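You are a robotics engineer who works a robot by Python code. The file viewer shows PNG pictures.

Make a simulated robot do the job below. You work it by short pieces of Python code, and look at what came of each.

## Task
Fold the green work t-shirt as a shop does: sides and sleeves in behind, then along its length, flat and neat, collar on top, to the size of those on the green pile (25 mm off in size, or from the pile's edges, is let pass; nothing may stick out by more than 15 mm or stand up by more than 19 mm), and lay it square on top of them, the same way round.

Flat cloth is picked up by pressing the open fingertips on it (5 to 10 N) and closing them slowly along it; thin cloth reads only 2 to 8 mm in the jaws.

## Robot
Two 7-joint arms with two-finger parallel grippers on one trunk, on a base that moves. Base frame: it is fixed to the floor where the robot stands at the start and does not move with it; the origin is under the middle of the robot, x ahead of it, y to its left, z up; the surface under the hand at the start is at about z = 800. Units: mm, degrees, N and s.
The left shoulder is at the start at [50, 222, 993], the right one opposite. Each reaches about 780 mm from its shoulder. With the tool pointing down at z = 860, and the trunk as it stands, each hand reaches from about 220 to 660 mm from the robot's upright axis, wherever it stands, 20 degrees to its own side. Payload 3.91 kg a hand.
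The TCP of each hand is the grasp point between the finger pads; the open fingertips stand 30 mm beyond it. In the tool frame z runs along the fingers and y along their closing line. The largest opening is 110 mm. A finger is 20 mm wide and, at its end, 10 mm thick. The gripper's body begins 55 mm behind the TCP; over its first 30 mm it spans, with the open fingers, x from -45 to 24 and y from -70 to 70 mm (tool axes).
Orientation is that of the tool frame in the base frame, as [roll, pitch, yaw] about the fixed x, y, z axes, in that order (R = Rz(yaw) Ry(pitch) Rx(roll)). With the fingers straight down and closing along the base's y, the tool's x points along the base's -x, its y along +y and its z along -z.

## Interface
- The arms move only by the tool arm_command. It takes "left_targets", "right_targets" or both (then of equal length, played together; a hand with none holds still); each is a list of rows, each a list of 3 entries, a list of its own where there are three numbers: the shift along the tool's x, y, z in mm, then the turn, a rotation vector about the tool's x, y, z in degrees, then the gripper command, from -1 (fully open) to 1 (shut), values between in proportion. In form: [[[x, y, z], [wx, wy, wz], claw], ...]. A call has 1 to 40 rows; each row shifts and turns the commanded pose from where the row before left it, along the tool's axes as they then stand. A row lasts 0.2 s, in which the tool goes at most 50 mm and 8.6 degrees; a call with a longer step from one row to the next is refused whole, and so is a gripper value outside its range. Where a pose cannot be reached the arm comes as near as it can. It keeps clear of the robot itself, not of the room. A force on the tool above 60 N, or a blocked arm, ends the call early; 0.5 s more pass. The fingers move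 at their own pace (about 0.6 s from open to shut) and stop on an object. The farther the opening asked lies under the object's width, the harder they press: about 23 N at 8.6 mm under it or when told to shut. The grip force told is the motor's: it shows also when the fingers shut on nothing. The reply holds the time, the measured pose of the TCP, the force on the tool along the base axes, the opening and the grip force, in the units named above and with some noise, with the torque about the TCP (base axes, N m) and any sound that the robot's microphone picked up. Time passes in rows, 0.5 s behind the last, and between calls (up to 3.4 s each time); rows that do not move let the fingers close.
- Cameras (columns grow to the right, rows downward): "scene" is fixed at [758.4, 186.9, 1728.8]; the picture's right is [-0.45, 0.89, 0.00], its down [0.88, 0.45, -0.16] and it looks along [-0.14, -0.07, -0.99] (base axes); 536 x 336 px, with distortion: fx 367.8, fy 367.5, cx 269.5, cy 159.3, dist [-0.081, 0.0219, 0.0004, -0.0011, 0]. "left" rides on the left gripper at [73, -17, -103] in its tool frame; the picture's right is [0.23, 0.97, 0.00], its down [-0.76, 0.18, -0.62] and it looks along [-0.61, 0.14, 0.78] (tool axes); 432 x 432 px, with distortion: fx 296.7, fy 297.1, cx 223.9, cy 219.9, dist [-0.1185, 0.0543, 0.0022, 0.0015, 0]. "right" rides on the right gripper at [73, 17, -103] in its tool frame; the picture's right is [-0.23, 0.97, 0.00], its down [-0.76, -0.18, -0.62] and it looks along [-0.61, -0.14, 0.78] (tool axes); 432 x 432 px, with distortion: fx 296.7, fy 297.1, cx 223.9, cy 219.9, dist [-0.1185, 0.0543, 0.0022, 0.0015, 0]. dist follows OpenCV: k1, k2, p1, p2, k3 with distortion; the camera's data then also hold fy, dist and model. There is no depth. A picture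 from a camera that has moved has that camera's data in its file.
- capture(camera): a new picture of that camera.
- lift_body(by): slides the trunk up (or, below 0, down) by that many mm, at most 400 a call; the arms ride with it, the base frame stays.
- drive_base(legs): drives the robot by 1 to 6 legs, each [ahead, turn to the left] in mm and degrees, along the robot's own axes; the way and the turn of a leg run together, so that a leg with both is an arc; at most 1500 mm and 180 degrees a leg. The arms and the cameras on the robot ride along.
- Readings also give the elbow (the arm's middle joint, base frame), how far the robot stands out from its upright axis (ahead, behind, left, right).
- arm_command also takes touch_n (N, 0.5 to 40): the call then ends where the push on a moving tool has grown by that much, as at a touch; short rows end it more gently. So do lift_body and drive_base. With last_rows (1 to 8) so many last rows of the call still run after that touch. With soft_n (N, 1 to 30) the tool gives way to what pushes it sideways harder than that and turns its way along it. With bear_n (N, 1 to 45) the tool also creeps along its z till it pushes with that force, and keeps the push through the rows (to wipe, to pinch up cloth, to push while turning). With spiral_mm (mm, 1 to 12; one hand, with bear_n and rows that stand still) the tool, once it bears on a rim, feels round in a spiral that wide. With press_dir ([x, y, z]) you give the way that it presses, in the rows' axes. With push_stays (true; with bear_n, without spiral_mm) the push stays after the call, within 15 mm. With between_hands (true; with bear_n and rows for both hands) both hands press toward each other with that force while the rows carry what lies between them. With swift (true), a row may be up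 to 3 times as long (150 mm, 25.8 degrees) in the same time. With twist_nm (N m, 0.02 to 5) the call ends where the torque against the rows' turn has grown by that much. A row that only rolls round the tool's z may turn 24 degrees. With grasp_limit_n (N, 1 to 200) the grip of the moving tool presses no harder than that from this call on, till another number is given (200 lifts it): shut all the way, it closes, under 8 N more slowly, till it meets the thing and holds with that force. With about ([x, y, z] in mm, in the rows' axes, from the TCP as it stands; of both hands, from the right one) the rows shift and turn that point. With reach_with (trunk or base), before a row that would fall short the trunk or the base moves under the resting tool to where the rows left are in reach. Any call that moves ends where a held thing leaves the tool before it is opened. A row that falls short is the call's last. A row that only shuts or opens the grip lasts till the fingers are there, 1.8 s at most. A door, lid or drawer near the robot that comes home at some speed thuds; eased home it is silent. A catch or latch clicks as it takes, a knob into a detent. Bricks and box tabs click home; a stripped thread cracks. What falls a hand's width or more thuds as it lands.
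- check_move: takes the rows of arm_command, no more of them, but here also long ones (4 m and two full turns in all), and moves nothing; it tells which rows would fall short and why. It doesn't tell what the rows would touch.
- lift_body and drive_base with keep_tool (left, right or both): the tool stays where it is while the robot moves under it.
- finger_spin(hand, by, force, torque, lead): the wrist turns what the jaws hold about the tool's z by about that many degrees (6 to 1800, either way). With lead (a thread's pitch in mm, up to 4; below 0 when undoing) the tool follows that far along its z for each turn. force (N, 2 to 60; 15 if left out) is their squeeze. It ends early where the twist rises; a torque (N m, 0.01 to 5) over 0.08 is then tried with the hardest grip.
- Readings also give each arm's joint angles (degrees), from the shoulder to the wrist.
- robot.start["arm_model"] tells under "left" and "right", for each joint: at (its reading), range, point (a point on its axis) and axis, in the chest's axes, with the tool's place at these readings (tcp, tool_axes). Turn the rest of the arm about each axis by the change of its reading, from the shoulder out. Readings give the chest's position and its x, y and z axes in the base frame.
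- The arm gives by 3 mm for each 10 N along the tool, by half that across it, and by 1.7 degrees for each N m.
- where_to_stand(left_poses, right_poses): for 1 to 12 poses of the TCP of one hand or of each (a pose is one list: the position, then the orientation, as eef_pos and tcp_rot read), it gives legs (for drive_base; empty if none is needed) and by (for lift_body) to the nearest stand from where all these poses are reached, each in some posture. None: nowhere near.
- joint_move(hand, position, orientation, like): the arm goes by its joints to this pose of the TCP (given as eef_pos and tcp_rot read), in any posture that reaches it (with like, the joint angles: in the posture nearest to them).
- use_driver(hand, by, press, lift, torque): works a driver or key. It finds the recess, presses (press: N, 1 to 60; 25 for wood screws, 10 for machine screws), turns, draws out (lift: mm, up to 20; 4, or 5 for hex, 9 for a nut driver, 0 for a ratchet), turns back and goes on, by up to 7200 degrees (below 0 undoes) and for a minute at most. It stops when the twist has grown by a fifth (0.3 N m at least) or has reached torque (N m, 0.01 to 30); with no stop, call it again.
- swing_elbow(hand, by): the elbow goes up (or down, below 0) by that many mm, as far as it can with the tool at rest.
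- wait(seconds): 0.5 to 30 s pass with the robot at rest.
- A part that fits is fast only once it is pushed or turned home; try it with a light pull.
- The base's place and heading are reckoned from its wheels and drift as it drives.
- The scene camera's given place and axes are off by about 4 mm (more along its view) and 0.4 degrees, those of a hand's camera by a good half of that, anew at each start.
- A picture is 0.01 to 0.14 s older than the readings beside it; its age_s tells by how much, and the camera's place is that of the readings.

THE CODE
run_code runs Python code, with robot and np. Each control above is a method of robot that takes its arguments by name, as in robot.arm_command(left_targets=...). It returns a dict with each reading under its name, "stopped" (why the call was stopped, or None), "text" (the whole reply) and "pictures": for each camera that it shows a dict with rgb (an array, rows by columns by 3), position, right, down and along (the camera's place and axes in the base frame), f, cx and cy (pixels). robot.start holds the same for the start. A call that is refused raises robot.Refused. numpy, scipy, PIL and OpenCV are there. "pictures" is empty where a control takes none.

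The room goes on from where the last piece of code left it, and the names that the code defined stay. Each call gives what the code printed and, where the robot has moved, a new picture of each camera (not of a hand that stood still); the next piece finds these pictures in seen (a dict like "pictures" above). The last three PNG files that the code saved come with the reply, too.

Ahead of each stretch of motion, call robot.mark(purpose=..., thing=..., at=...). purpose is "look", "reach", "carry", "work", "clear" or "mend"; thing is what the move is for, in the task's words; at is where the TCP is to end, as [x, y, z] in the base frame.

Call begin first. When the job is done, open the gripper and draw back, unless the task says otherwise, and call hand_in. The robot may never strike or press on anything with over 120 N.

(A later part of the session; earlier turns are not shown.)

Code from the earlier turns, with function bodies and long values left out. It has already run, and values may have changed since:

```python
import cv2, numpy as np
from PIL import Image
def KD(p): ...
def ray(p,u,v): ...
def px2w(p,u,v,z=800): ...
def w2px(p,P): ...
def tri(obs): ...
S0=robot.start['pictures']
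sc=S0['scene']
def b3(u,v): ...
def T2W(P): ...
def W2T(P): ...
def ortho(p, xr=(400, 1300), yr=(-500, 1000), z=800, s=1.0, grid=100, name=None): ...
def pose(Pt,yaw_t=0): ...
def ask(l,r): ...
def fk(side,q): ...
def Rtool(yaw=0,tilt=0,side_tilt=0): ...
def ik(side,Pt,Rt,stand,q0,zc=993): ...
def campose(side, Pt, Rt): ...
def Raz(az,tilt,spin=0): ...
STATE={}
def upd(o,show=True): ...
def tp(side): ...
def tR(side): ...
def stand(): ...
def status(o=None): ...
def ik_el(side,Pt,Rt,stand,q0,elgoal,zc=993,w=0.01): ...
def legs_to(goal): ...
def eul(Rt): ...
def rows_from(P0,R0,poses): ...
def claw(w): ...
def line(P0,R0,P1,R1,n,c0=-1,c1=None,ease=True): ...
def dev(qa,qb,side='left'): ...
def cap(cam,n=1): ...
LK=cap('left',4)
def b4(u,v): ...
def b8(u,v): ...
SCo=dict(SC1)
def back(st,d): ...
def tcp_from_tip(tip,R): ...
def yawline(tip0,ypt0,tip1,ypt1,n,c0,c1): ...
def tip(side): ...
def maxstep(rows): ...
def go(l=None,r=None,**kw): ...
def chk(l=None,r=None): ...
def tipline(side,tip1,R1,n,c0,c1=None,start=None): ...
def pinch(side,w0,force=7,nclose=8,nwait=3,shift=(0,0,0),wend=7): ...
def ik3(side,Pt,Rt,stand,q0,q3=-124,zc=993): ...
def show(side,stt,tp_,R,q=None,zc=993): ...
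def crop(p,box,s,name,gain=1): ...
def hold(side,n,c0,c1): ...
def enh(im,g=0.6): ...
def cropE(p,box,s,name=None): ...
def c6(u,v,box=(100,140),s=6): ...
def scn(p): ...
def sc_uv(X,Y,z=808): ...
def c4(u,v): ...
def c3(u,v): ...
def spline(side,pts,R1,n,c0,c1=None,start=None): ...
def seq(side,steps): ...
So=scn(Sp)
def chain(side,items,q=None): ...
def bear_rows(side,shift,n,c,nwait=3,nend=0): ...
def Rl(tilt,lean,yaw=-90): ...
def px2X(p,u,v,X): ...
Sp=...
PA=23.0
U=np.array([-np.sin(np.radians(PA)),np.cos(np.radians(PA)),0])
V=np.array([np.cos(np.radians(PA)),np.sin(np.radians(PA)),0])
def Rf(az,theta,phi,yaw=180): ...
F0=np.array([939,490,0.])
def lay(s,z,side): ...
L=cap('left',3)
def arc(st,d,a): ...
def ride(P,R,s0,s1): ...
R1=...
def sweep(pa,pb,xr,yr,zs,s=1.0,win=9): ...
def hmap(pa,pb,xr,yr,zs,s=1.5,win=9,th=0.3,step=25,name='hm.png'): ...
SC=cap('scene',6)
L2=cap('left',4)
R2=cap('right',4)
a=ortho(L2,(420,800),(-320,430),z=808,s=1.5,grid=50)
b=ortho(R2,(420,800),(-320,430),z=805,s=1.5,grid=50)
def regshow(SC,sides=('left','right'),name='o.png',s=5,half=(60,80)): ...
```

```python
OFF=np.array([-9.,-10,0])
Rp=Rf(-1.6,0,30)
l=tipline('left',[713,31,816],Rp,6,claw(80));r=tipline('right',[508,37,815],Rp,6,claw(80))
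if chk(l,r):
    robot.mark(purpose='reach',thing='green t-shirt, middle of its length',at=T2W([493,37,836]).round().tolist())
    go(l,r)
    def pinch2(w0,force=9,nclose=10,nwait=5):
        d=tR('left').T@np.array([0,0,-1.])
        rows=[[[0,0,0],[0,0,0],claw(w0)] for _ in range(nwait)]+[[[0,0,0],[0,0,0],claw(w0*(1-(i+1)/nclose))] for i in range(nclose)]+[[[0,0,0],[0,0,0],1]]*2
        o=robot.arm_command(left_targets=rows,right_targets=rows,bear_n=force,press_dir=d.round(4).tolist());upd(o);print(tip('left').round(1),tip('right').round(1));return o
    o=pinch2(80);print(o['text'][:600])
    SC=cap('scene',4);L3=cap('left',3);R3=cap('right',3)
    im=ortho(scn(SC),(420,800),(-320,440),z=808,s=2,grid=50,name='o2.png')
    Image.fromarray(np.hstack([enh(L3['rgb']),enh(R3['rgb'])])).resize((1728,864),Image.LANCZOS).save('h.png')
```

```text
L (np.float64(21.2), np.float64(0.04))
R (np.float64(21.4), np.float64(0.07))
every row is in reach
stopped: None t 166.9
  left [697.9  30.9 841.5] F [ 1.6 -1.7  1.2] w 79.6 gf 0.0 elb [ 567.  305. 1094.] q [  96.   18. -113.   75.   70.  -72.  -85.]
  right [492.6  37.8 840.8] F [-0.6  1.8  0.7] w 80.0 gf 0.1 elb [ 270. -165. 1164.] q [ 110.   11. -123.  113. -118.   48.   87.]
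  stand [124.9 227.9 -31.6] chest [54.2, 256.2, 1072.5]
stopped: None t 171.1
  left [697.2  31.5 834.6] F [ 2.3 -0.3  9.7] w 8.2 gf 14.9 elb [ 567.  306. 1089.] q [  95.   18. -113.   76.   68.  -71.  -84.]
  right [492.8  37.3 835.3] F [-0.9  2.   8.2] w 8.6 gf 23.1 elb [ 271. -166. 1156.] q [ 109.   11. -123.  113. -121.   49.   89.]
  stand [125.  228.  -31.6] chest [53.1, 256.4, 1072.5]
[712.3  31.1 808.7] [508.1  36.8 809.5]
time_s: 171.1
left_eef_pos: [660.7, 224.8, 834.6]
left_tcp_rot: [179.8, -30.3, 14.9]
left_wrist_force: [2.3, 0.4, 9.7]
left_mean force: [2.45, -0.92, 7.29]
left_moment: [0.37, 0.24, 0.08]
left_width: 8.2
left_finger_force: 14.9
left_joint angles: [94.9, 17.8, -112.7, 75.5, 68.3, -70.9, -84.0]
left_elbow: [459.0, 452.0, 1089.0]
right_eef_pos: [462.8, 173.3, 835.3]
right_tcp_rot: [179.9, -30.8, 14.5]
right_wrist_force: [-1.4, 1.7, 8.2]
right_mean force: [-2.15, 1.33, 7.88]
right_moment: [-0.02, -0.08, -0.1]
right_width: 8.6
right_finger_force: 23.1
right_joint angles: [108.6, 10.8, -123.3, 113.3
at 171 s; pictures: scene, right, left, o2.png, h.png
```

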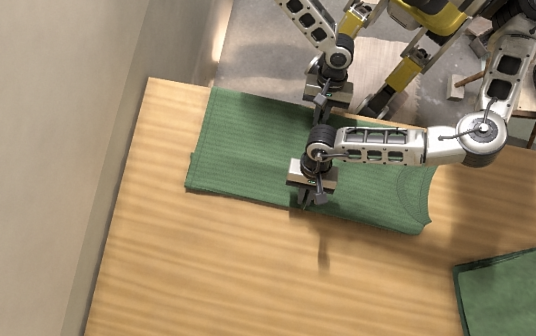

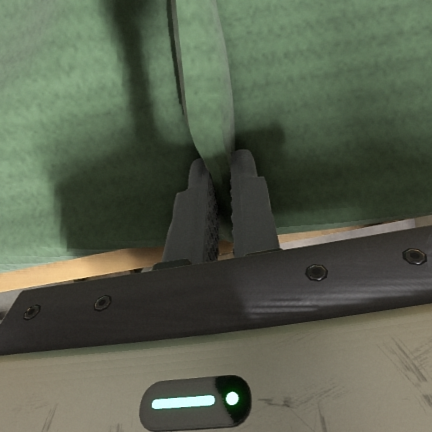

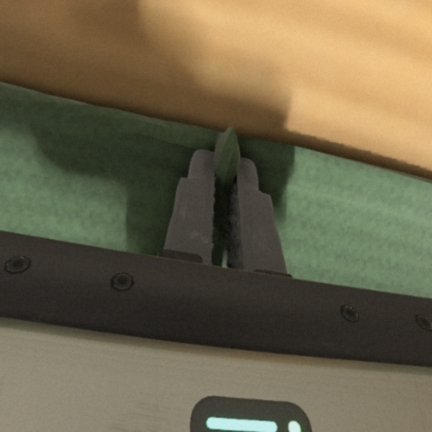

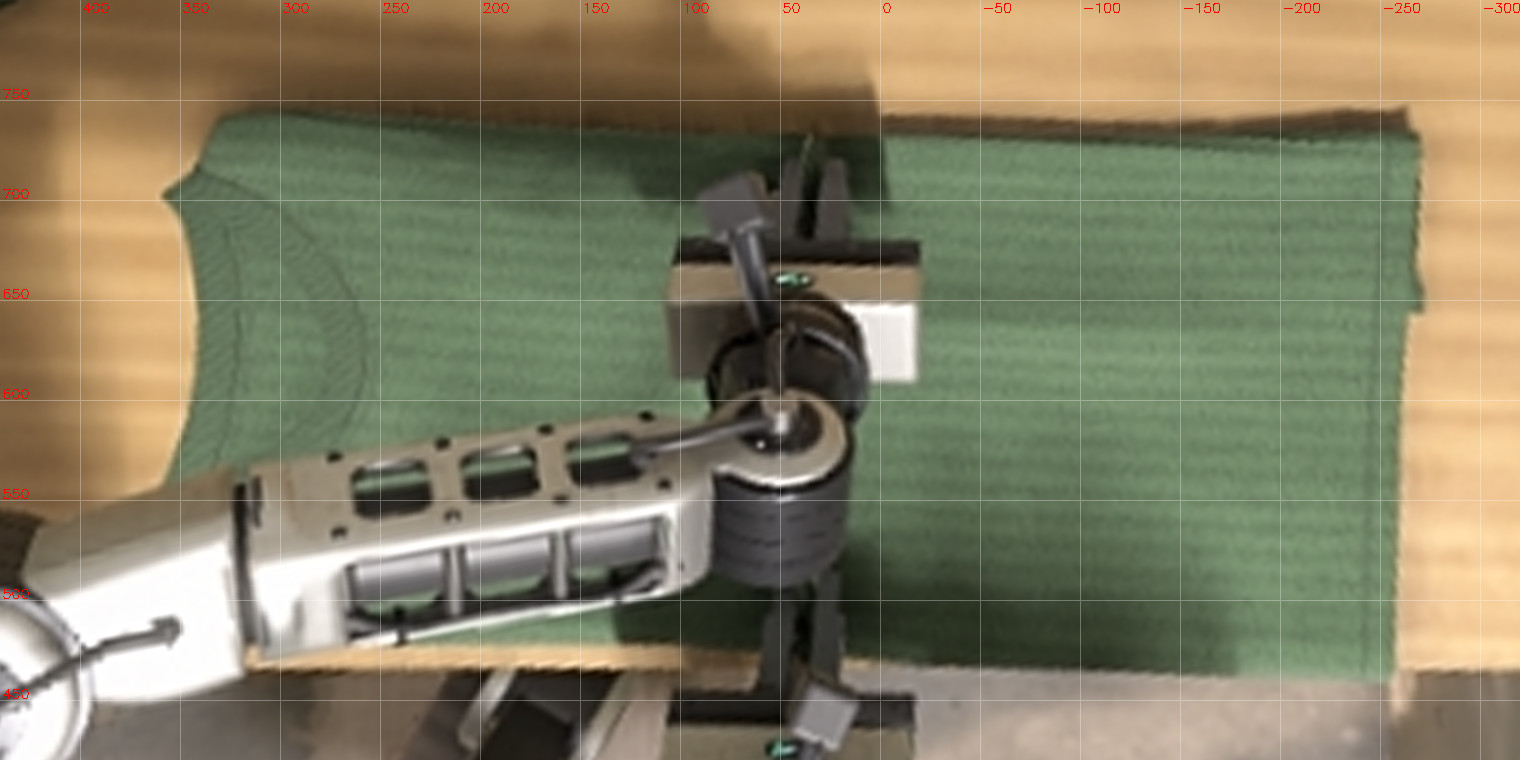

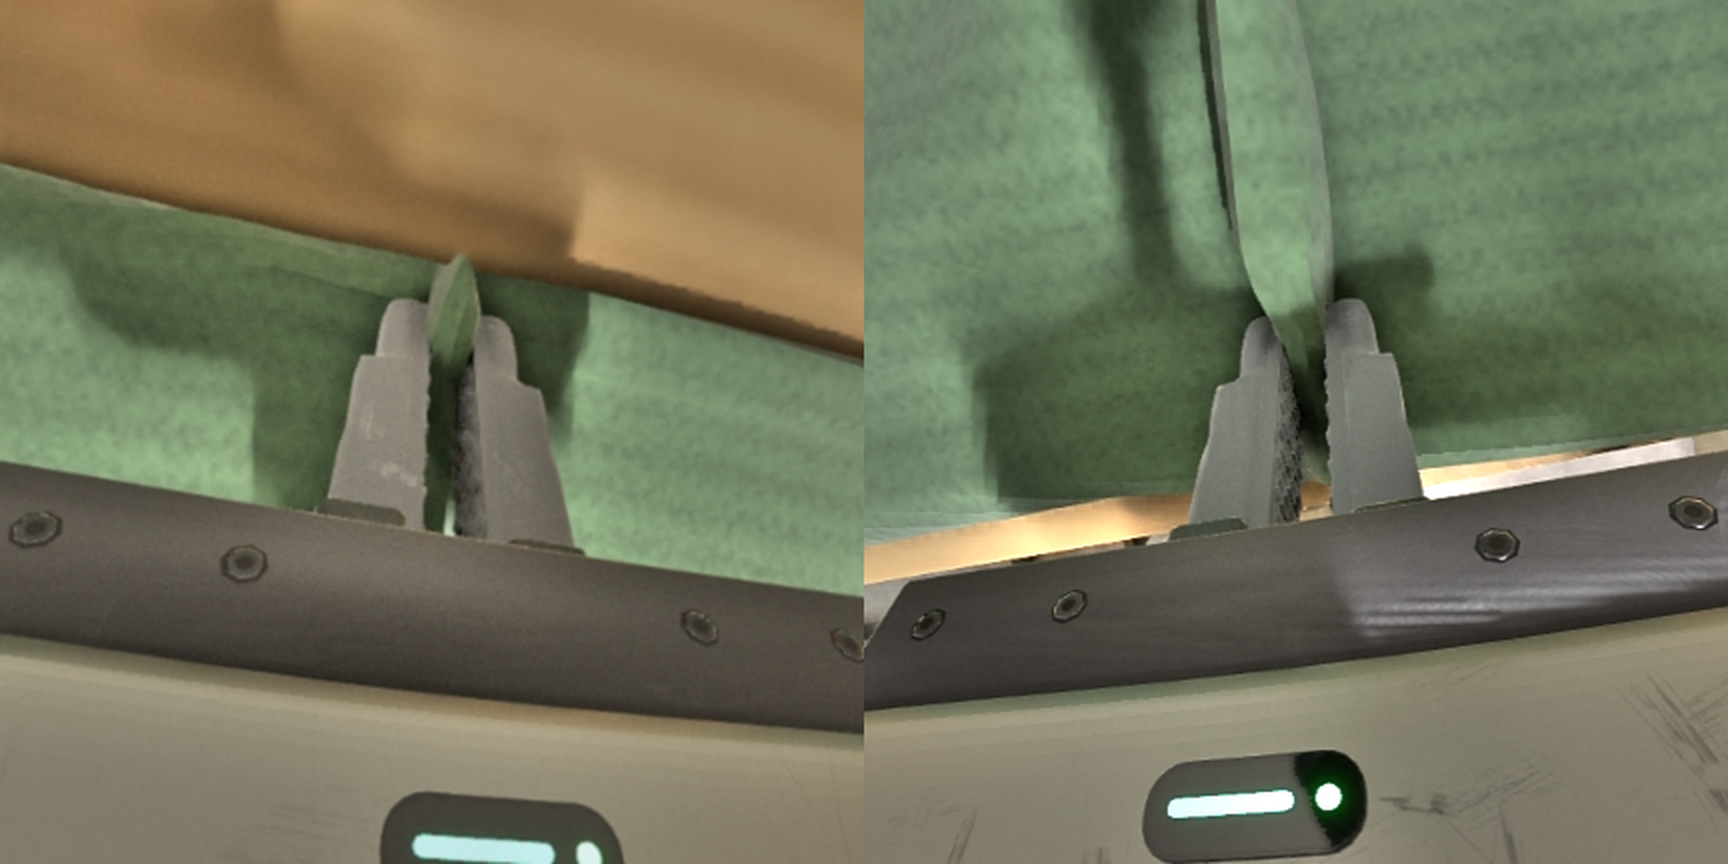

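```python
status();print(tip('left').round(1),tip('right').round(1))
s1=stand()
for sd,X,Y in(('left',712,31),('right',508,37)):
    s2=(345,490,22);s3=(345,490,-26)
    chain(sd,[(s1,1073,[X,Y,809],Rp),(s1,1073,[X,Y,1000],Rp),(s1,1073,[X,Y,1170],Rp),
      (s2,1073,lay(385,1170,sd),Rf(PA,0,30)),(s2,1073,lay(300,1100,sd),Rf(PA,8,30)),(s2,1073,lay(230,1030,sd),Rf(PA,15,30)),((345,490,-5),1073,lay(230,1030,sd),Rf(PA,15,30)),((345,490,-5),1073,lay(100,900,sd),Rf(PA,30,30)),(s3,1073,lay(100,900,sd),Rf(PA,30,30)),(s3,1073,lay(28,850,sd),Rf(PA,45,30))])
```

```text
left [697.2  31.5 834.6] F [ 2.3 -0.3  9.7] w 8.2 gf 14.9 elb [ 567.  306. 1089.] q [  95.   18. -113.   76.   68.  -71.  -84.]
  right [492.8  37.3 835.3] F [-0.9  2.   8.2] w 8.6 gf 23.1 elb [ 271. -166. 1156.] q [ 109.   11. -123.  113. -121.   49.   89.]
  stand [125.  228.  -31.6] chest [53.1, 256.4, 1072.5]
[712.3  31.1 808.7] [508.1  36.8 809.5]
  l [125. 228. -32.] 1073 [712, 31, 809] [  95.   19. -112.   77.   68.  -72.  -84.] 0.0 [ 570.  306. 1089.]
  l [125. 228. -32.] 1073 [712, 31, 1000] [ 118.   18. -112.   74.   89.  -82.  -97.] 0.0 [ 543.  316. 1201.]
  l [125. 228. -32.] 1073 [712, 31, 1170] [ 130.    6. -112.   44.  102.  -94. -119.] 0.0 [ 488.  279. 1260.]
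  l [345 490  22] 1073 [883.0, 885.0, 1170.0] [ 127.   11. -112.   37.  110.  -84. -156.] 0.0 [ 517.  839. 1246.]
  l [345 490  22] 1073 [917.0, 806.0, 1100.0] [ 122.    1. -112.   42.  102.  -81. -144.] 0.0 [ 552.  799. 1223.]
  l [345 490  22] 1073 [944.0, 742.0, 1030.0] [ 112.  -13. -112.   31.   94.  -82. -141.] 0.0 [ 588.  735. 1175.]
  l [345 490  -5] 1073 [944.0, 742.0, 1030.0] [ 121.   36. -112.   81.   82.  -93. -117.] 0.0 [ 647.  846. 1197.]
  l [345 490  -5] 1073 [995.0, 622.0, 900.0] [  97.    2. -112.   43.   72.  -94. -121.] 0.0 [ 709.  672. 1103.]
  l [345 490 -26] 1073 [995.0, 622.0, 900.0] [ 103.   41. -112.   79.   68. -103. -105.] 0.0 [ 776.  729. 1117.]
  l [345 490 -26] 1073 [1023.0, 556.0, 850.0] [  88.   13. -112.   37.   63. -104. -121.] 0.0 [ 773.  584. 1054.]
  r [125. 228. -32.] 1073 [508, 37, 809] [  97.   16. -112.  113. -123.   60.   80.] 0.0 [ 264. -194. 1104.]
  r [125. 228. -32.] 1073 [508, 37, 1000] [ 134.   16. -112.  110.  -79.   54.   62.] 0.0 [ 200. -154. 1270.]
  r [125. 228. -32.] 1073 [508, 37, 1170] [ 152.   13. -112.   87.  -48.   68.   36.] 0.0 [ 149. -103. 1330.]
  r [345 490  22] 1073 [694.0, 804.0, 1170.0] [136. -20. -90.  48. -75.  95.  67.] 1.3 [ 606.  486. 1269.]
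  r [345 490  22] 1073 [727.0, 726.0, 1100.0] [ 146.    3. -112.   89.  -60.   65.   79.] 0.0 [ 633.  371. 1317.]
  r [345 490  22] 1073 [754.0, 661.0, 1030.0] [ 137.   22. -112.  111.  -80.   57.   91.] 0.0 [ 694.  291. 1274.]
  r [345 490  -5] 1073 [754.0, 661.0, 1030.0] [ 140.   -9. -112.   88.  -55.   42.   64.] 0.0 [ 573.  312. 1291.]
  r [345 490  -5] 1073 [805.0, 542.0, 900.0] [ 108.   20. -112.  104.  -88.   31.   66.] 0.0 [ 641.  155. 1152.]
  r [345 490 -26] 1073 [805.0, 542.0, 900.0] [ 108.   -8. -112.   81.  -56.   29.   32.] 0.0 [ 570.  197. 1156.]
  r [345 490 -26] 1073 [833.0, 476.0, 850.0] [  92.    2. -112.   71.  -29.   34.   -4.] 0.0 [ 565.  147. 1078.]
at 171 s; pictures: none, as the robot has not moved
```

```python
import time
def lay2(s,z,side): return F0+U*s+V*(109 if side=='left' else -95)+[0,0,z]
qL=np.array([110,15,-112,60,80,-90,-125.]);qR=np.array([125,5,-112,90,-70,45,55.])
def feas(st,zc,path):
    out=[]
    for sd,q0 in(('left',qL),('right',qR)):
        q=q0.copy();es=[]
        for s,z,th in path:
            R=Rf(PA,th,30);q,e,el=ik3(sd,tcp_from_tip(lay2(s,z,sd),R),R,st,q,q3=-112,zc=zc);es.append(e)
        out.append(np.round(es))
    return out
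t0=time.time()
for zc in(1073,):
  for Y in(420,470,520,570):
    for h in(-15,-8,0,8):
        a=feas((350,Y,h),zc,[(375,1160,50),(200,985,45),(28,850,40)])
        print(zc,Y,h,a[0],a[1])
print(time.time()-t0)
```

```text
1073 420 -15 [0. 0. 0.] [79.  0.  0.]
1073 420 -8 [0. 0. 7.] [50.  0.  0.]
1073 420 0 [ 0.  0. 30.] [17.  0.  0.]
1073 420 8 [ 0.  0. 54.] [0. 0. 0.]
1073 470 -15 [0. 0. 2.] [35.  0.  0.]
1073 470 -8 [ 0.  0. 22.] [7. 0. 0.]
1073 470 0 [ 0.  0. 45.] [0. 0. 0.]
1073 470 8 [ 0.  0. 72.] [0. 0. 0.]
1073 520 -15 [ 0.  0. 20.] [0. 0. 0.]
1073 520 -8 [ 0.  0. 40.] [0. 0. 0.]
1073 520 0 [ 0.  0. 64.] [0. 0. 0.]
1073 520 8 [ 0.  0. 93.] [0. 0. 0.]
1073 570 -15 [ 0.  0. 40.] [0. 0. 0.]
1073 570 -8 [ 0.  0. 60.] [0. 0. 0.]
1073 570 0 [ 0.  0. 87.] [0. 0. 0.]
1073 570 8 [  0.  14. 118.] [0. 0. 0.]
5.325186014175415
at 171 s; pictures: none, as the robot has not moved
```

```python
for zc in(1073,1030):
  for Y,h in((490,-16),(490,-22),(520,-22),(520,-28),(550,-28),(550,-34),(580,-34)):
        a=feas((348,Y,h),zc,[(380,1160,45),(380,1160,55),(200,985,45),(28,850,35),(28,850,45),(0,860,45)])
        print(zc,Y,h,a[0],a[1])
print({k:v for k,v in STATE.items() if 'stand' in k or 'out' in k})
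```

```text
1073 490 -16 [ 0. 11.  0.  0. 15. 31.] [33. 19.  0.  0.  0.  0.]
1073 490 -22 [33. 46.  0.  0.  0. 13.] [55. 44.  0.  0.  0.  0.]
1073 520 -22 [32. 47.  0.  0.  9. 25.] [31. 18.  0.  0.  0.  0.]
1073 520 -28 [72. 83.  0.  0.  0.  8.] [52. 41.  0.  0.  0.  0.]
1073 550 -28 [70. 83.  0.  0.  4. 20.] [28. 17.  0.  0.  0.  0.]
1073 550 -34 [110. 119.   0.   0.   0.   3.] [48. 39.  0.  0.  0.  0.]
1073 580 -34 [107. 119.   0.   0.   0.  16.] [26. 17.  0.  0.  0.  0.]
1030 490 -16 [ 0. 10.  0.  0. 12. 28.] [36. 22.  0.  0.  0.  0.]
1030 490 -22 [31. 43.  0.  0.  0. 11.] [56. 44.  0.  0.  0.  0.]
1030 520 -22 [32. 46.  0.  0.  6. 22.] [33. 20.  0.  0.  0.  0.]
1030 520 -28 [69. 80.  0.  0.  0.  5.] [52. 41.  0.  0.  0.  0.]
1030 550 -28 [68. 81.  0.  0.  1. 17.] [30. 18.  0.  0.  0.  0.]
1030 550 -34 [106. 115.   2.   0.   0.   0.] [48. 39.  0.  0.  0.  0.]
1030 580 -34 [104. 115.   0.   0.   0.  13.] [28. 18.  0.  0.  0.  0.]
{'stands out': [620.0, 290.0, 370.0, 330.0], "left joints allow a turn about the tool's z of": [90.0, -310.0], "right joints allow a turn about the tool's z of": [140.0, -290.0]}
at 171 s; pictures: none, as the robot has not moved
```

```python
l=tipline('left',[712.5,31,1172],Rp,20,1);r=tipline('right',[507.5,37,1172],Rp,20,1)
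if chk(l,r):
    robot.mark(purpose='work',thing='green t-shirt, fold along its length',at=T2W([492,37,1198]).round().tolist())
    o=go(l,r);print(tip('left').round(1),tip('right').round(1))
    SC=cap('scene',4);L3=cap('left',3);R3=cap('right',3)
    cropE(SC,(200,40,460,260),5,'s.png')
    Image.fromarray(np.hstack([enh(L3['rgb']),enh(R3['rgb'])])).resize((1728,864),Image.LANCZOS).save('h.png')
```

```text
L (np.float64(22.7), np.float64(0.02))
R (np.float64(22.6), np.float64(0.05))
every row is in reach
stopped: None t 176.3
  left [ 701.1   29.6 1192.7] F [ 0.8 -1.9 -1.1] w 8.2 gf 14.8 elb [ 499.  270. 1236.] q [ 124.    6.  -96.   40.   87. -100. -120.]
  right [ 496.9   37.1 1193.1] F [ 0.3  0.3 -0.8] w 8.2 gf 22.3 elb [ 187. -139. 1289.] q [138.  15. -94.  86. -64.  79.  44.]
  stand [124.9 227.9 -31.6] chest [54.4, 256.0, 1073.1]
[ 715.9   29.2 1166.6] [ 511.7   36.8 1167. ]
at 177 s; pictures: scene, right, left, s.png, h.png
```

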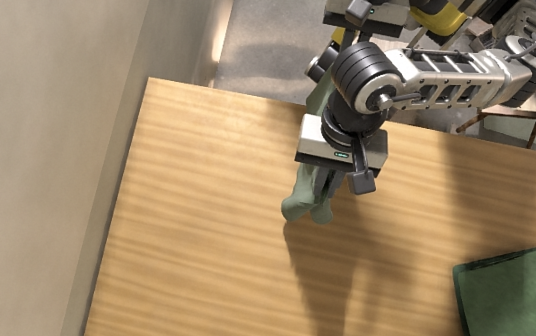

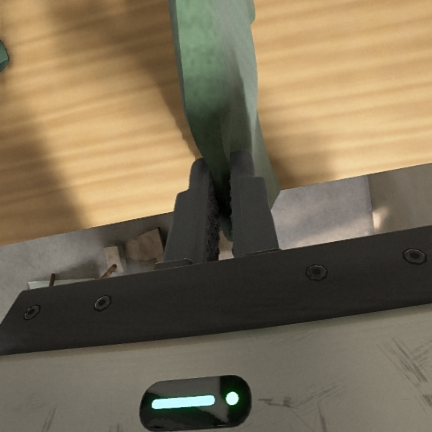

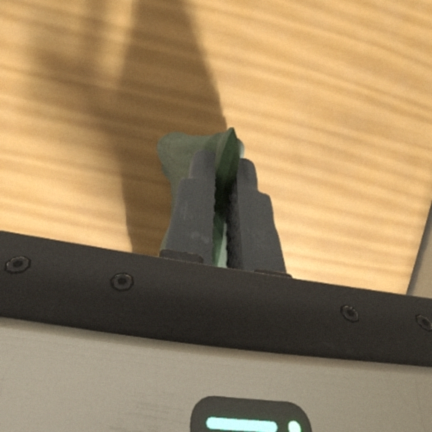

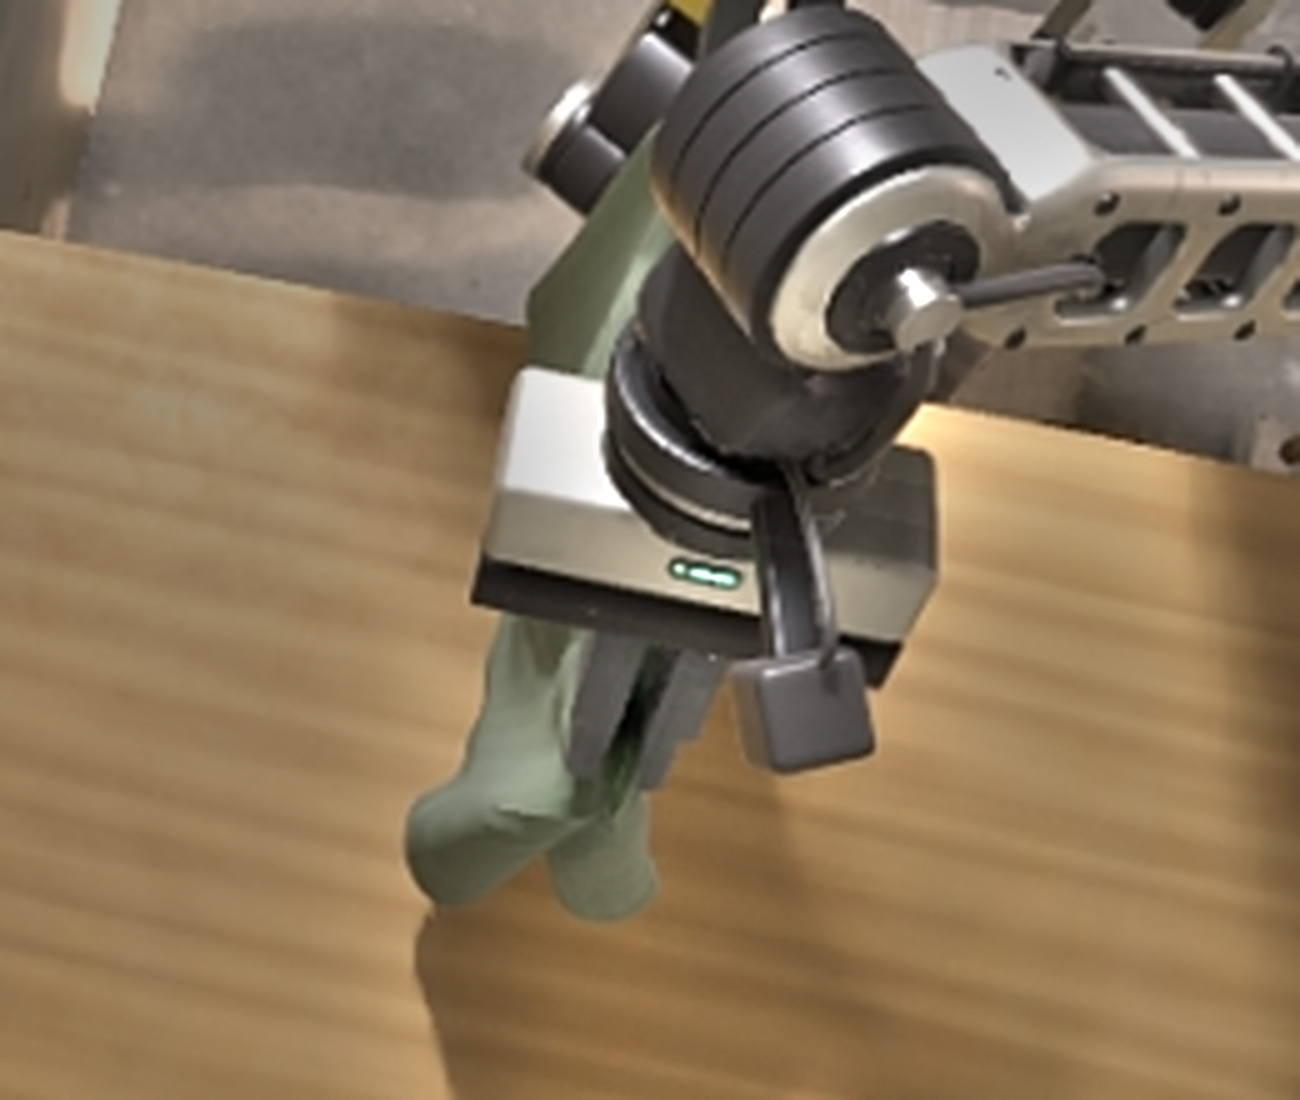

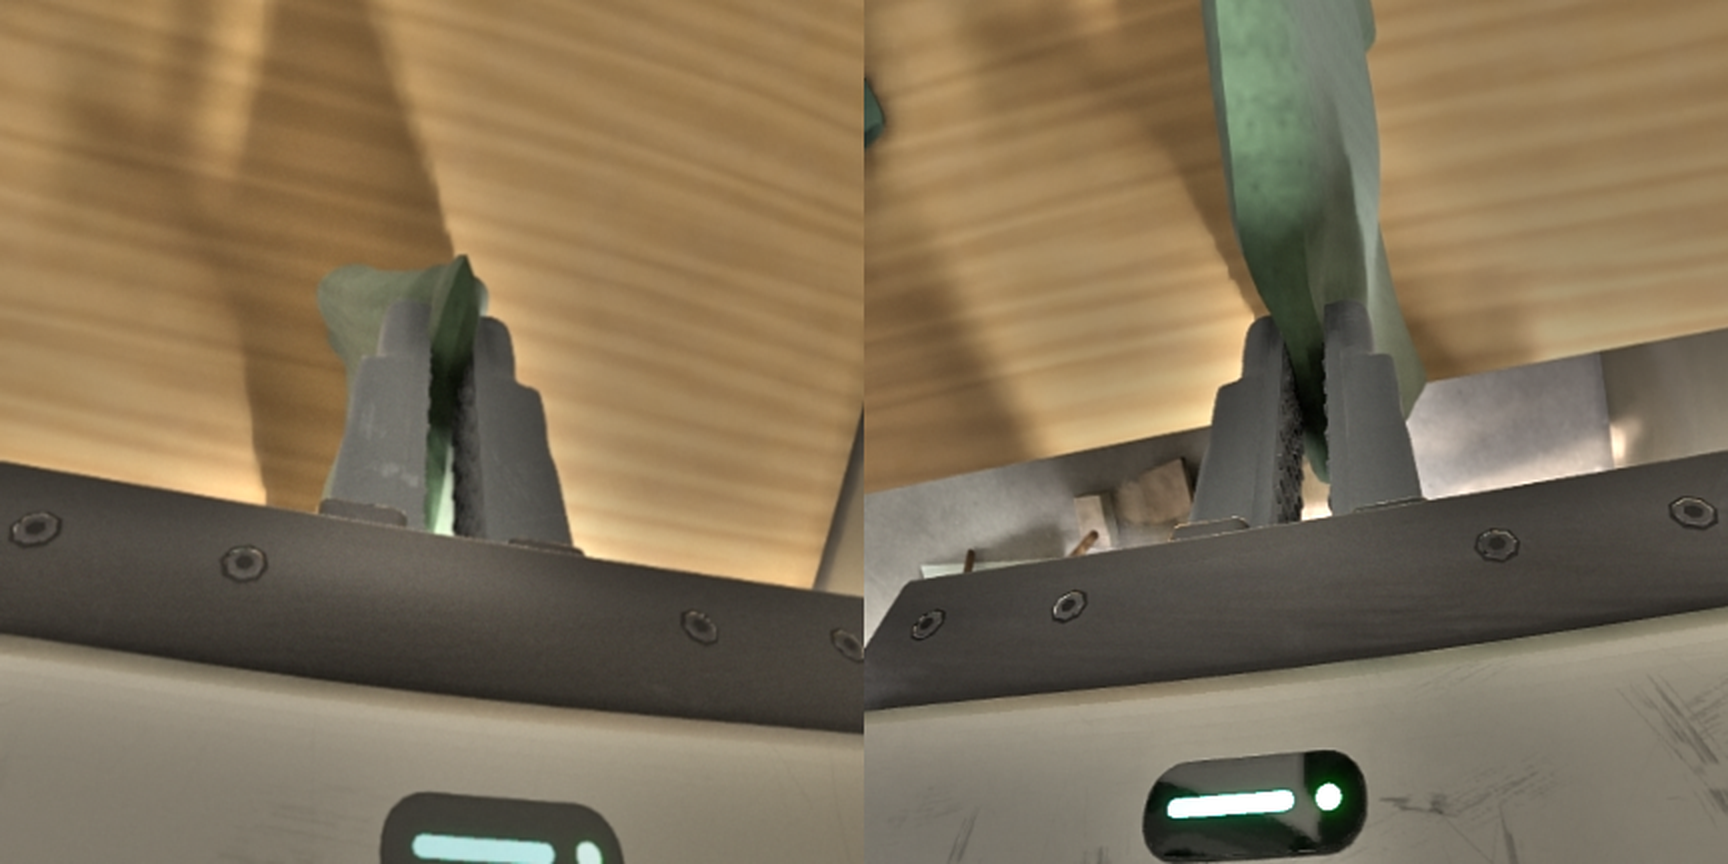

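```python
a=ortho(scn(SC),(-500,700),(-500,1400),z=0,s=0.8,grid=100,name='o.png')
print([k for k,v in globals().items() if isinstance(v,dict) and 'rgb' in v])
Image.fromarray(np.hstack([LK['rgb'],S0['left']['rgb']])).resize((1728,864),Image.LANCZOS).save('h.png')
a=ortho(LK,(600,1250),(350,1100),z=829,s=1.5,grid=50,name='o2.png')
```

```text
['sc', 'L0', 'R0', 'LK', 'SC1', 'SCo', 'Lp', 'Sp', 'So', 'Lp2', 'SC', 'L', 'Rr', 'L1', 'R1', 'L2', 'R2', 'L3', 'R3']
at 177 s; pictures: o.png, h.png, o2.png
```

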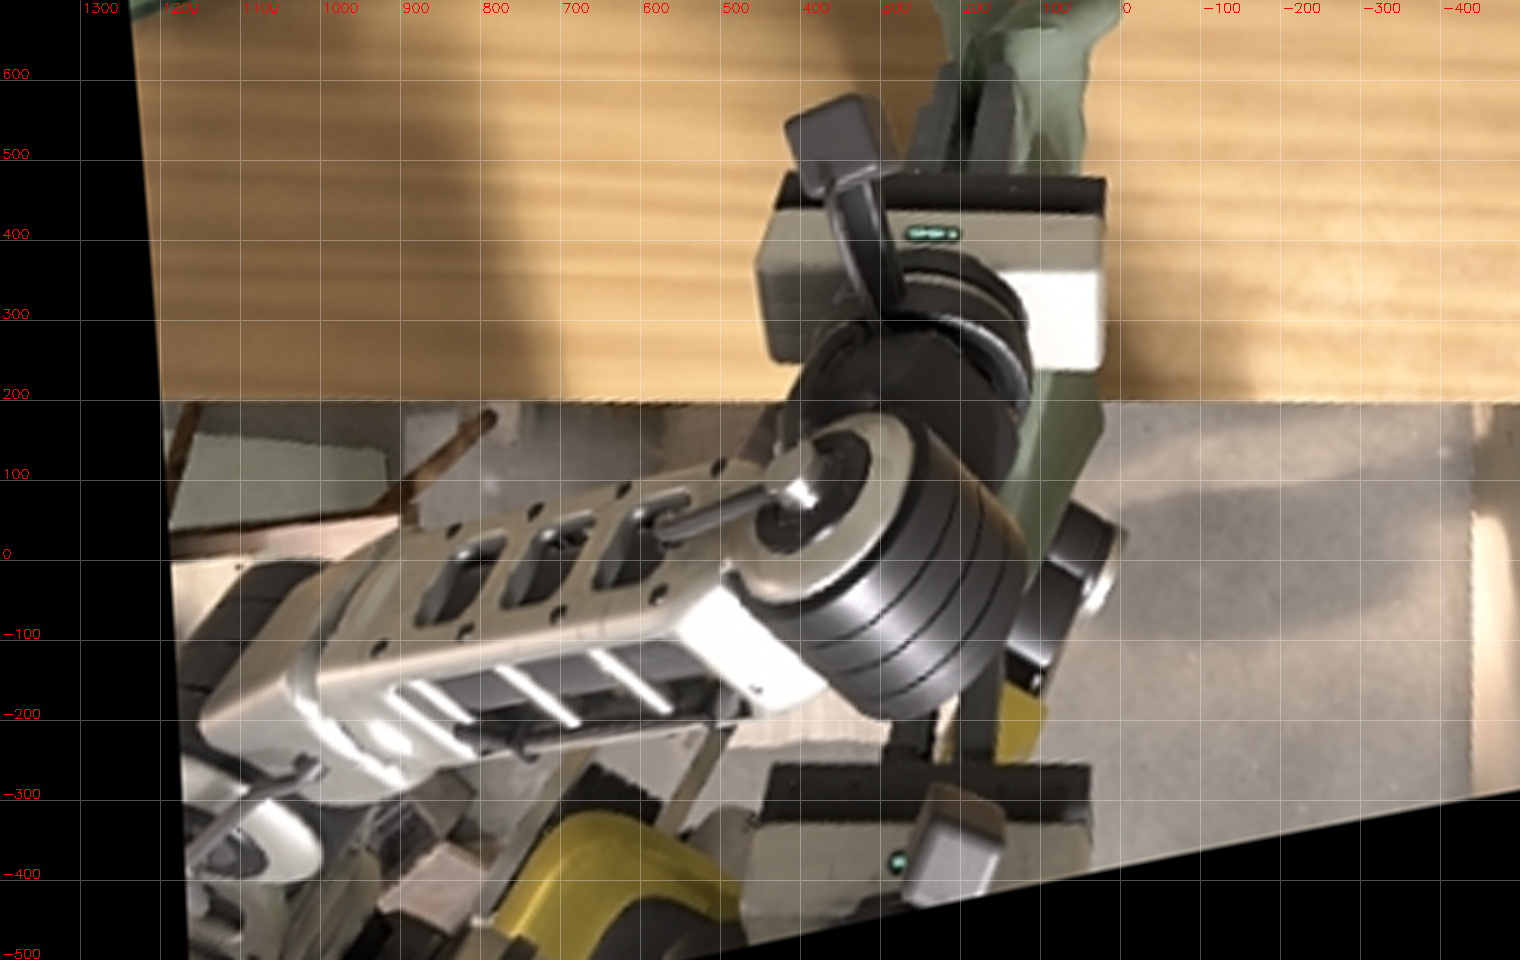

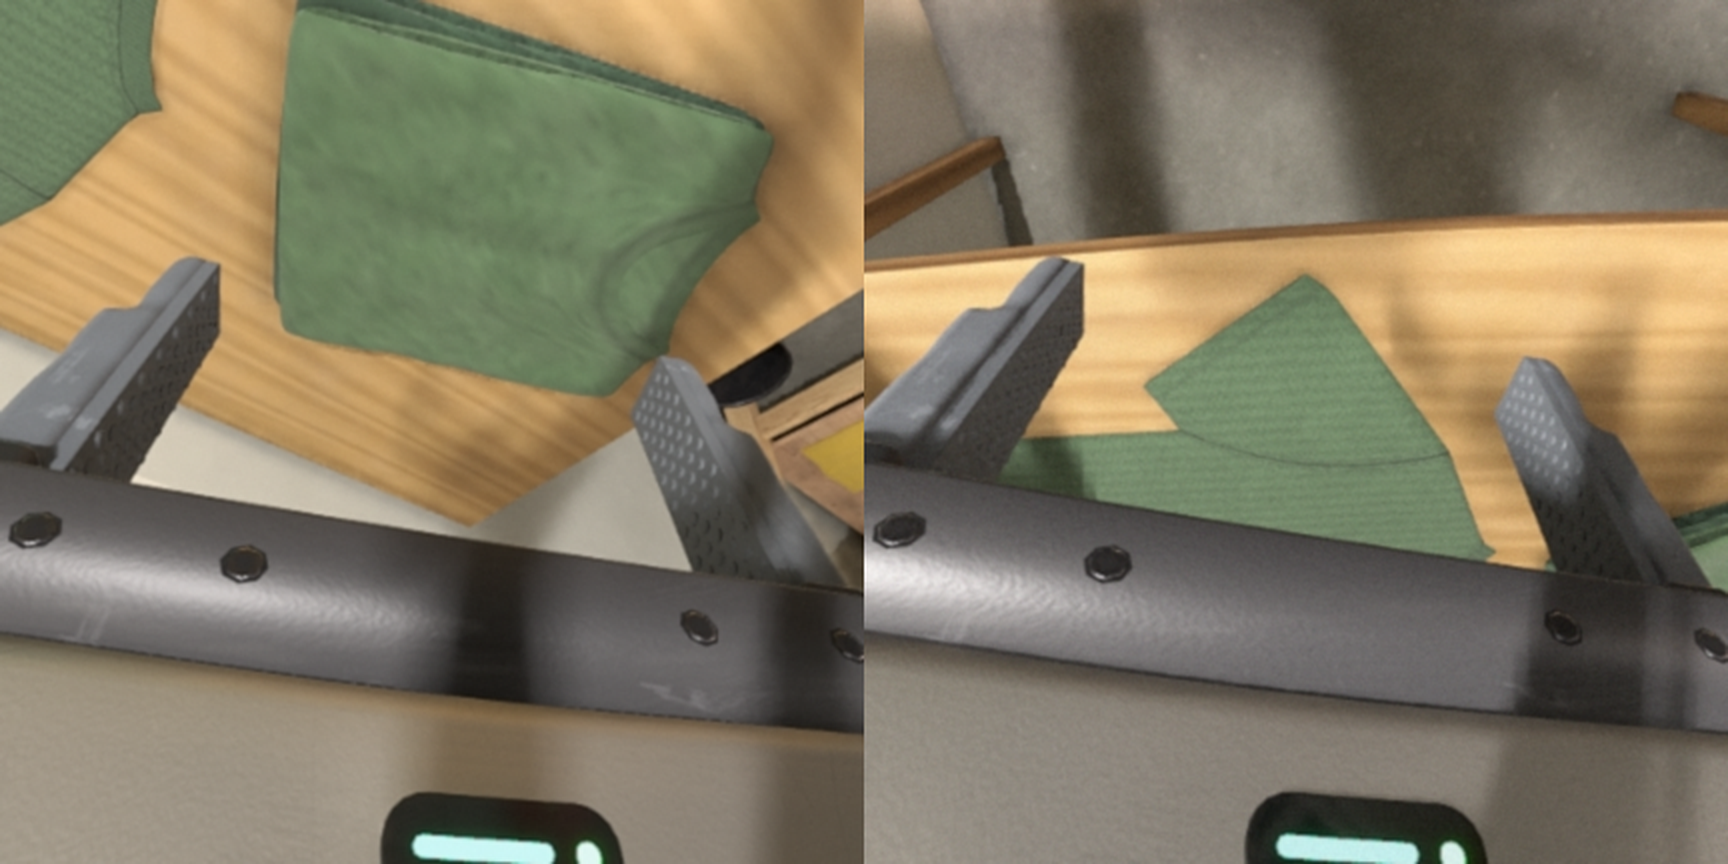

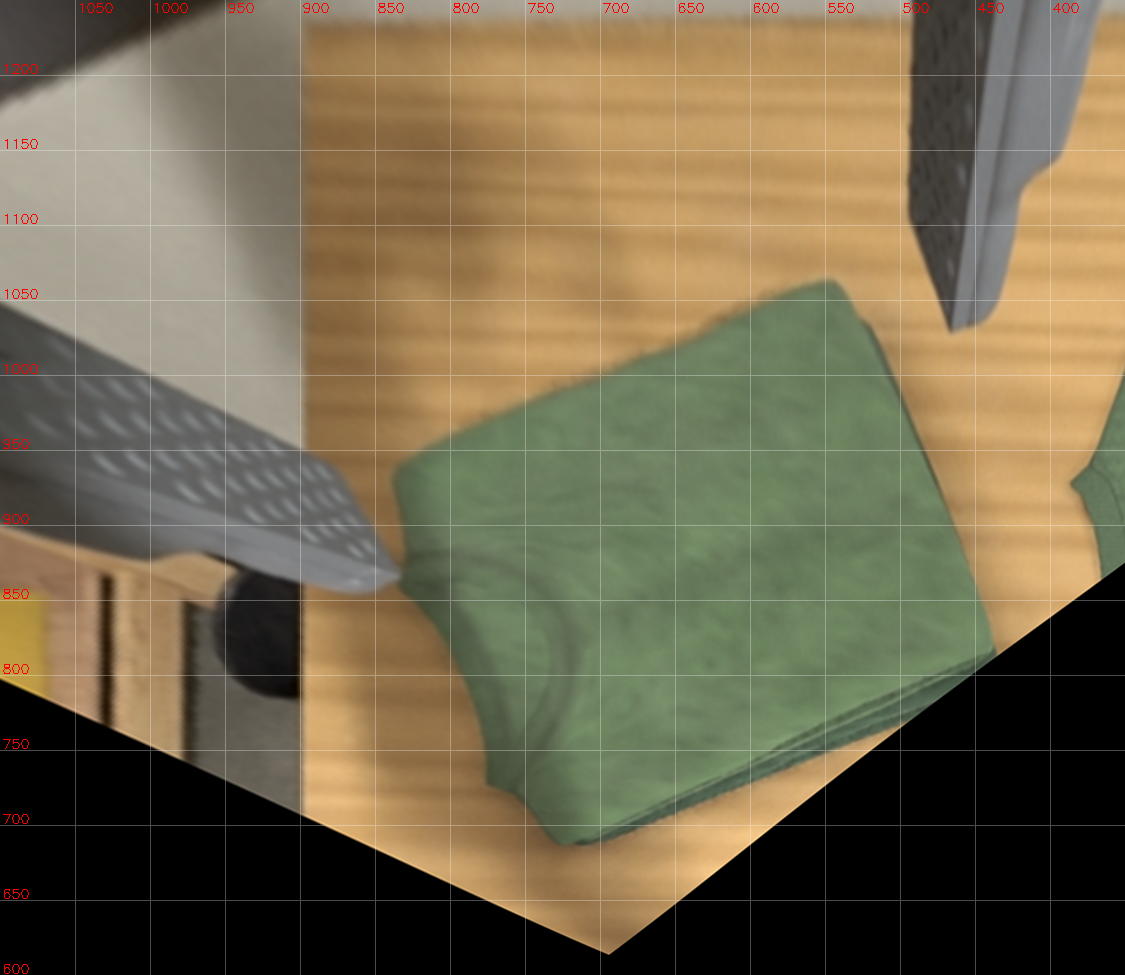

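```python
print({k:v for k,v in robot.start.items() if k in('stands out',)})
ims=[]
for p in(sc,SCo,Sp,So):
    ims.append(ortho(p,(-500,300),(-450,1150),z=60,s=0.55,grid=100))
Image.fromarray(np.vstack([np.hstack(ims[:2]),np.hstack(ims[2:])])).save('o.png')
a=ortho(R3,(-300,700),(-400,1400),z=0,s=0.9,grid=100,name='o2.png')
```

```text
{'stands out': [510.0, 290.0, 510.0, 290.0]}
at 177 s; pictures: o.png, o2.png
```

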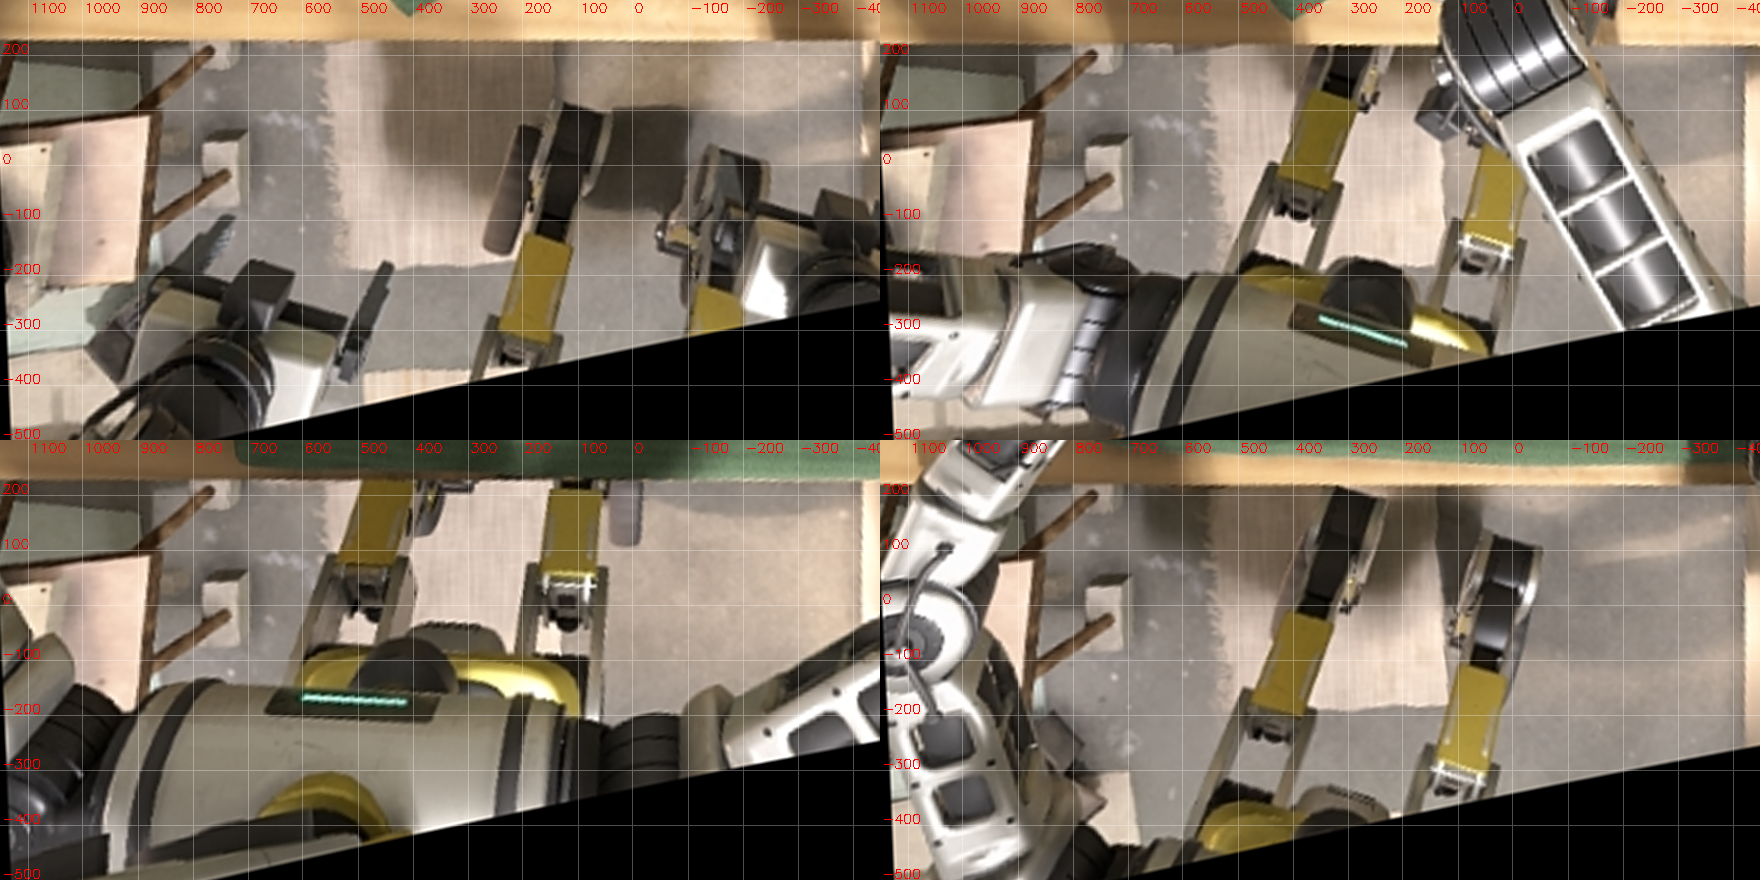

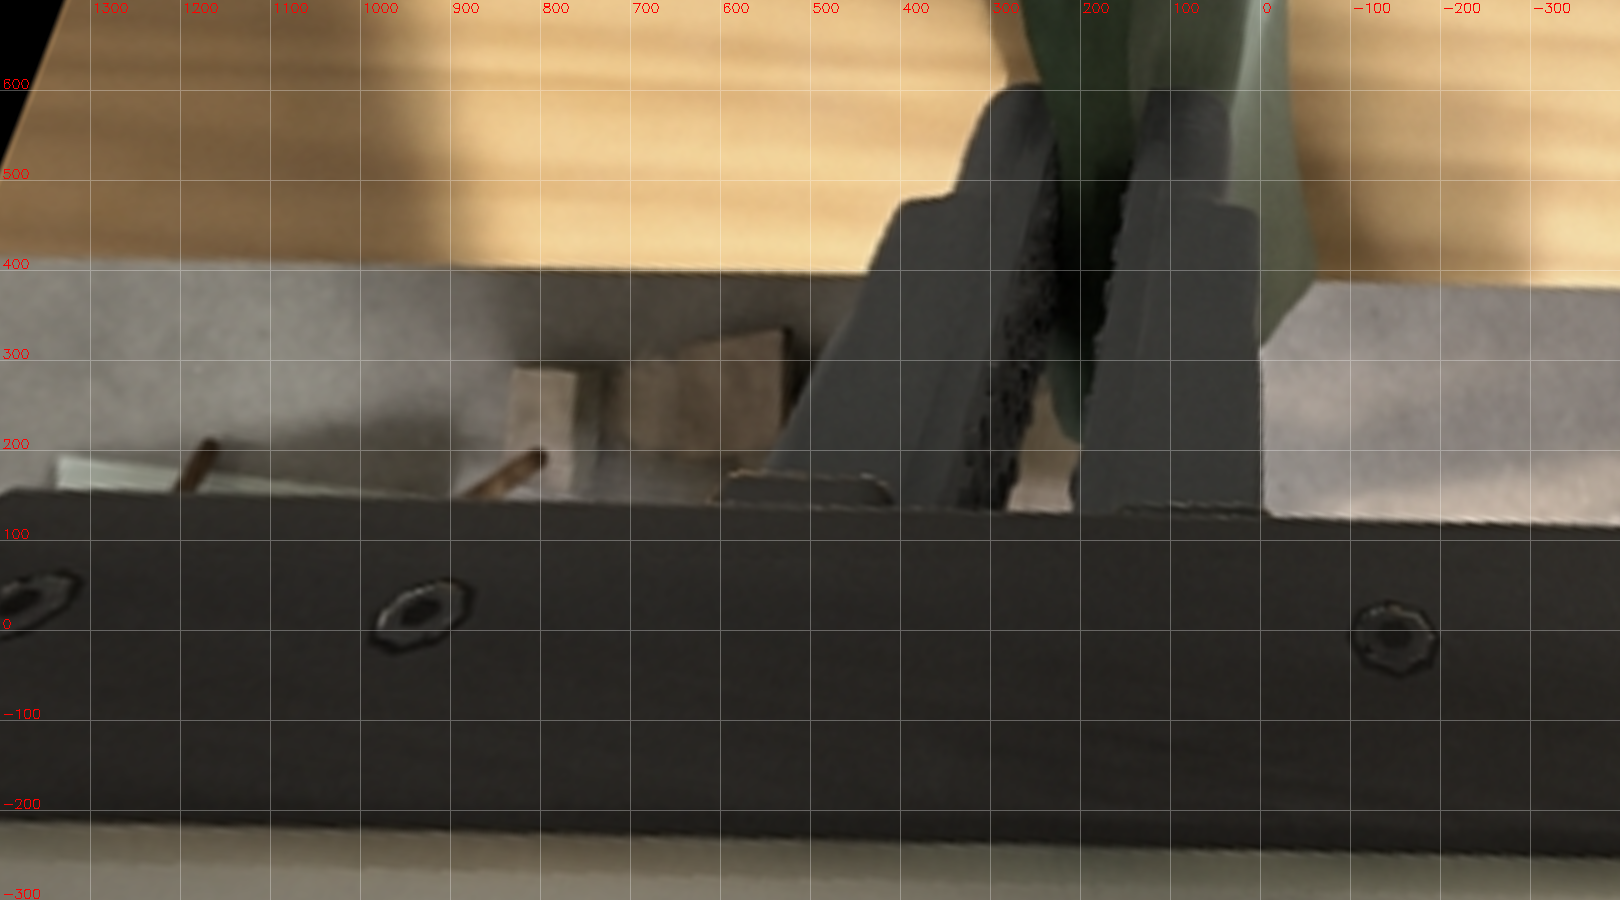

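```python
for h in(24,18,12,-14,-20,-24):
    if h>0: path=[(385,1165,20),(385,1165,35),(300,1085,25),(240,1025,25),(240,1025,40),(200,985,25),(200,985,40),(160,950,25),(160,950,40),(120,915,25)]
    else: path=[(240,1025,25),(240,1025,40),(200,985,25),(200,985,40),(160,950,25),(160,950,40),(120,915,25),(28,850,45),(10,850,45),(10,850,55)]
    a=feas((345,445,h),1073,path);print(h,a[0],a[1])
```

```text
24 [ 6.  8.  0.  2. 15. 13. 30. 29. 49. 48.] [0. 0. 0. 0. 0. 0. 0. 0. 0. 0.]
18 [ 0.  0.  0.  0.  0.  0.  9.  7. 26. 25.] [2. 0. 0. 0. 0. 0. 0. 0. 0. 0.]
12 [0. 0. 0. 0. 0. 0. 0. 0. 6. 5.] [22.  0.  0.  0.  0.  0.  0.  0.  0.  0.]
-14 [ 0.  0.  0.  0.  0.  0.  0.  8. 18. 33.] [4. 0. 0. 0. 0. 0. 0. 0. 0. 0.]
-20 [ 0.  0.  0.  0.  0.  0.  0.  0.  1. 16.] [29.  4.  5.  0.  0.  0.  0.  0.  0.  0.]
-24 [0. 0. 0. 0. 0. 0. 0. 0. 0. 4.] [45. 22. 22.  0.  0.  0.  0.  0.  0.  0.]
at 177 s; pictures: none, as the robot has not moved
```

```python
def pose6(P,R): return T2W(tcp_from_tip(P,R)).round(1).tolist()+eul(R)
def wts(path):
    a={sd+'_poses':[pose6(lay2(s,z,sd),Rf(PA,th,30)) for s,z,th in path] for sd in('left','right')}
    o=robot.where_to_stand(**a);print(o['text'][:300])
    if o.get('legs') is not None:
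        st=stand()
        for d,an in o['legs']: st=arc(st,d,an)
        print('  ->',np.round(st,1),o.get('by'))
wts([(20,850,45)]);wts([(20,850,45),(200,985,40)]);wts([(385,1165,35),(200,985,35)]);wts([(385,1165,45),(200,985,45),(25,850,40)])
```

```text
legs: None
by: None
legs: None
by: None
legs: None
by: None
legs: None
by: None
at 177 s; pictures: scene
```

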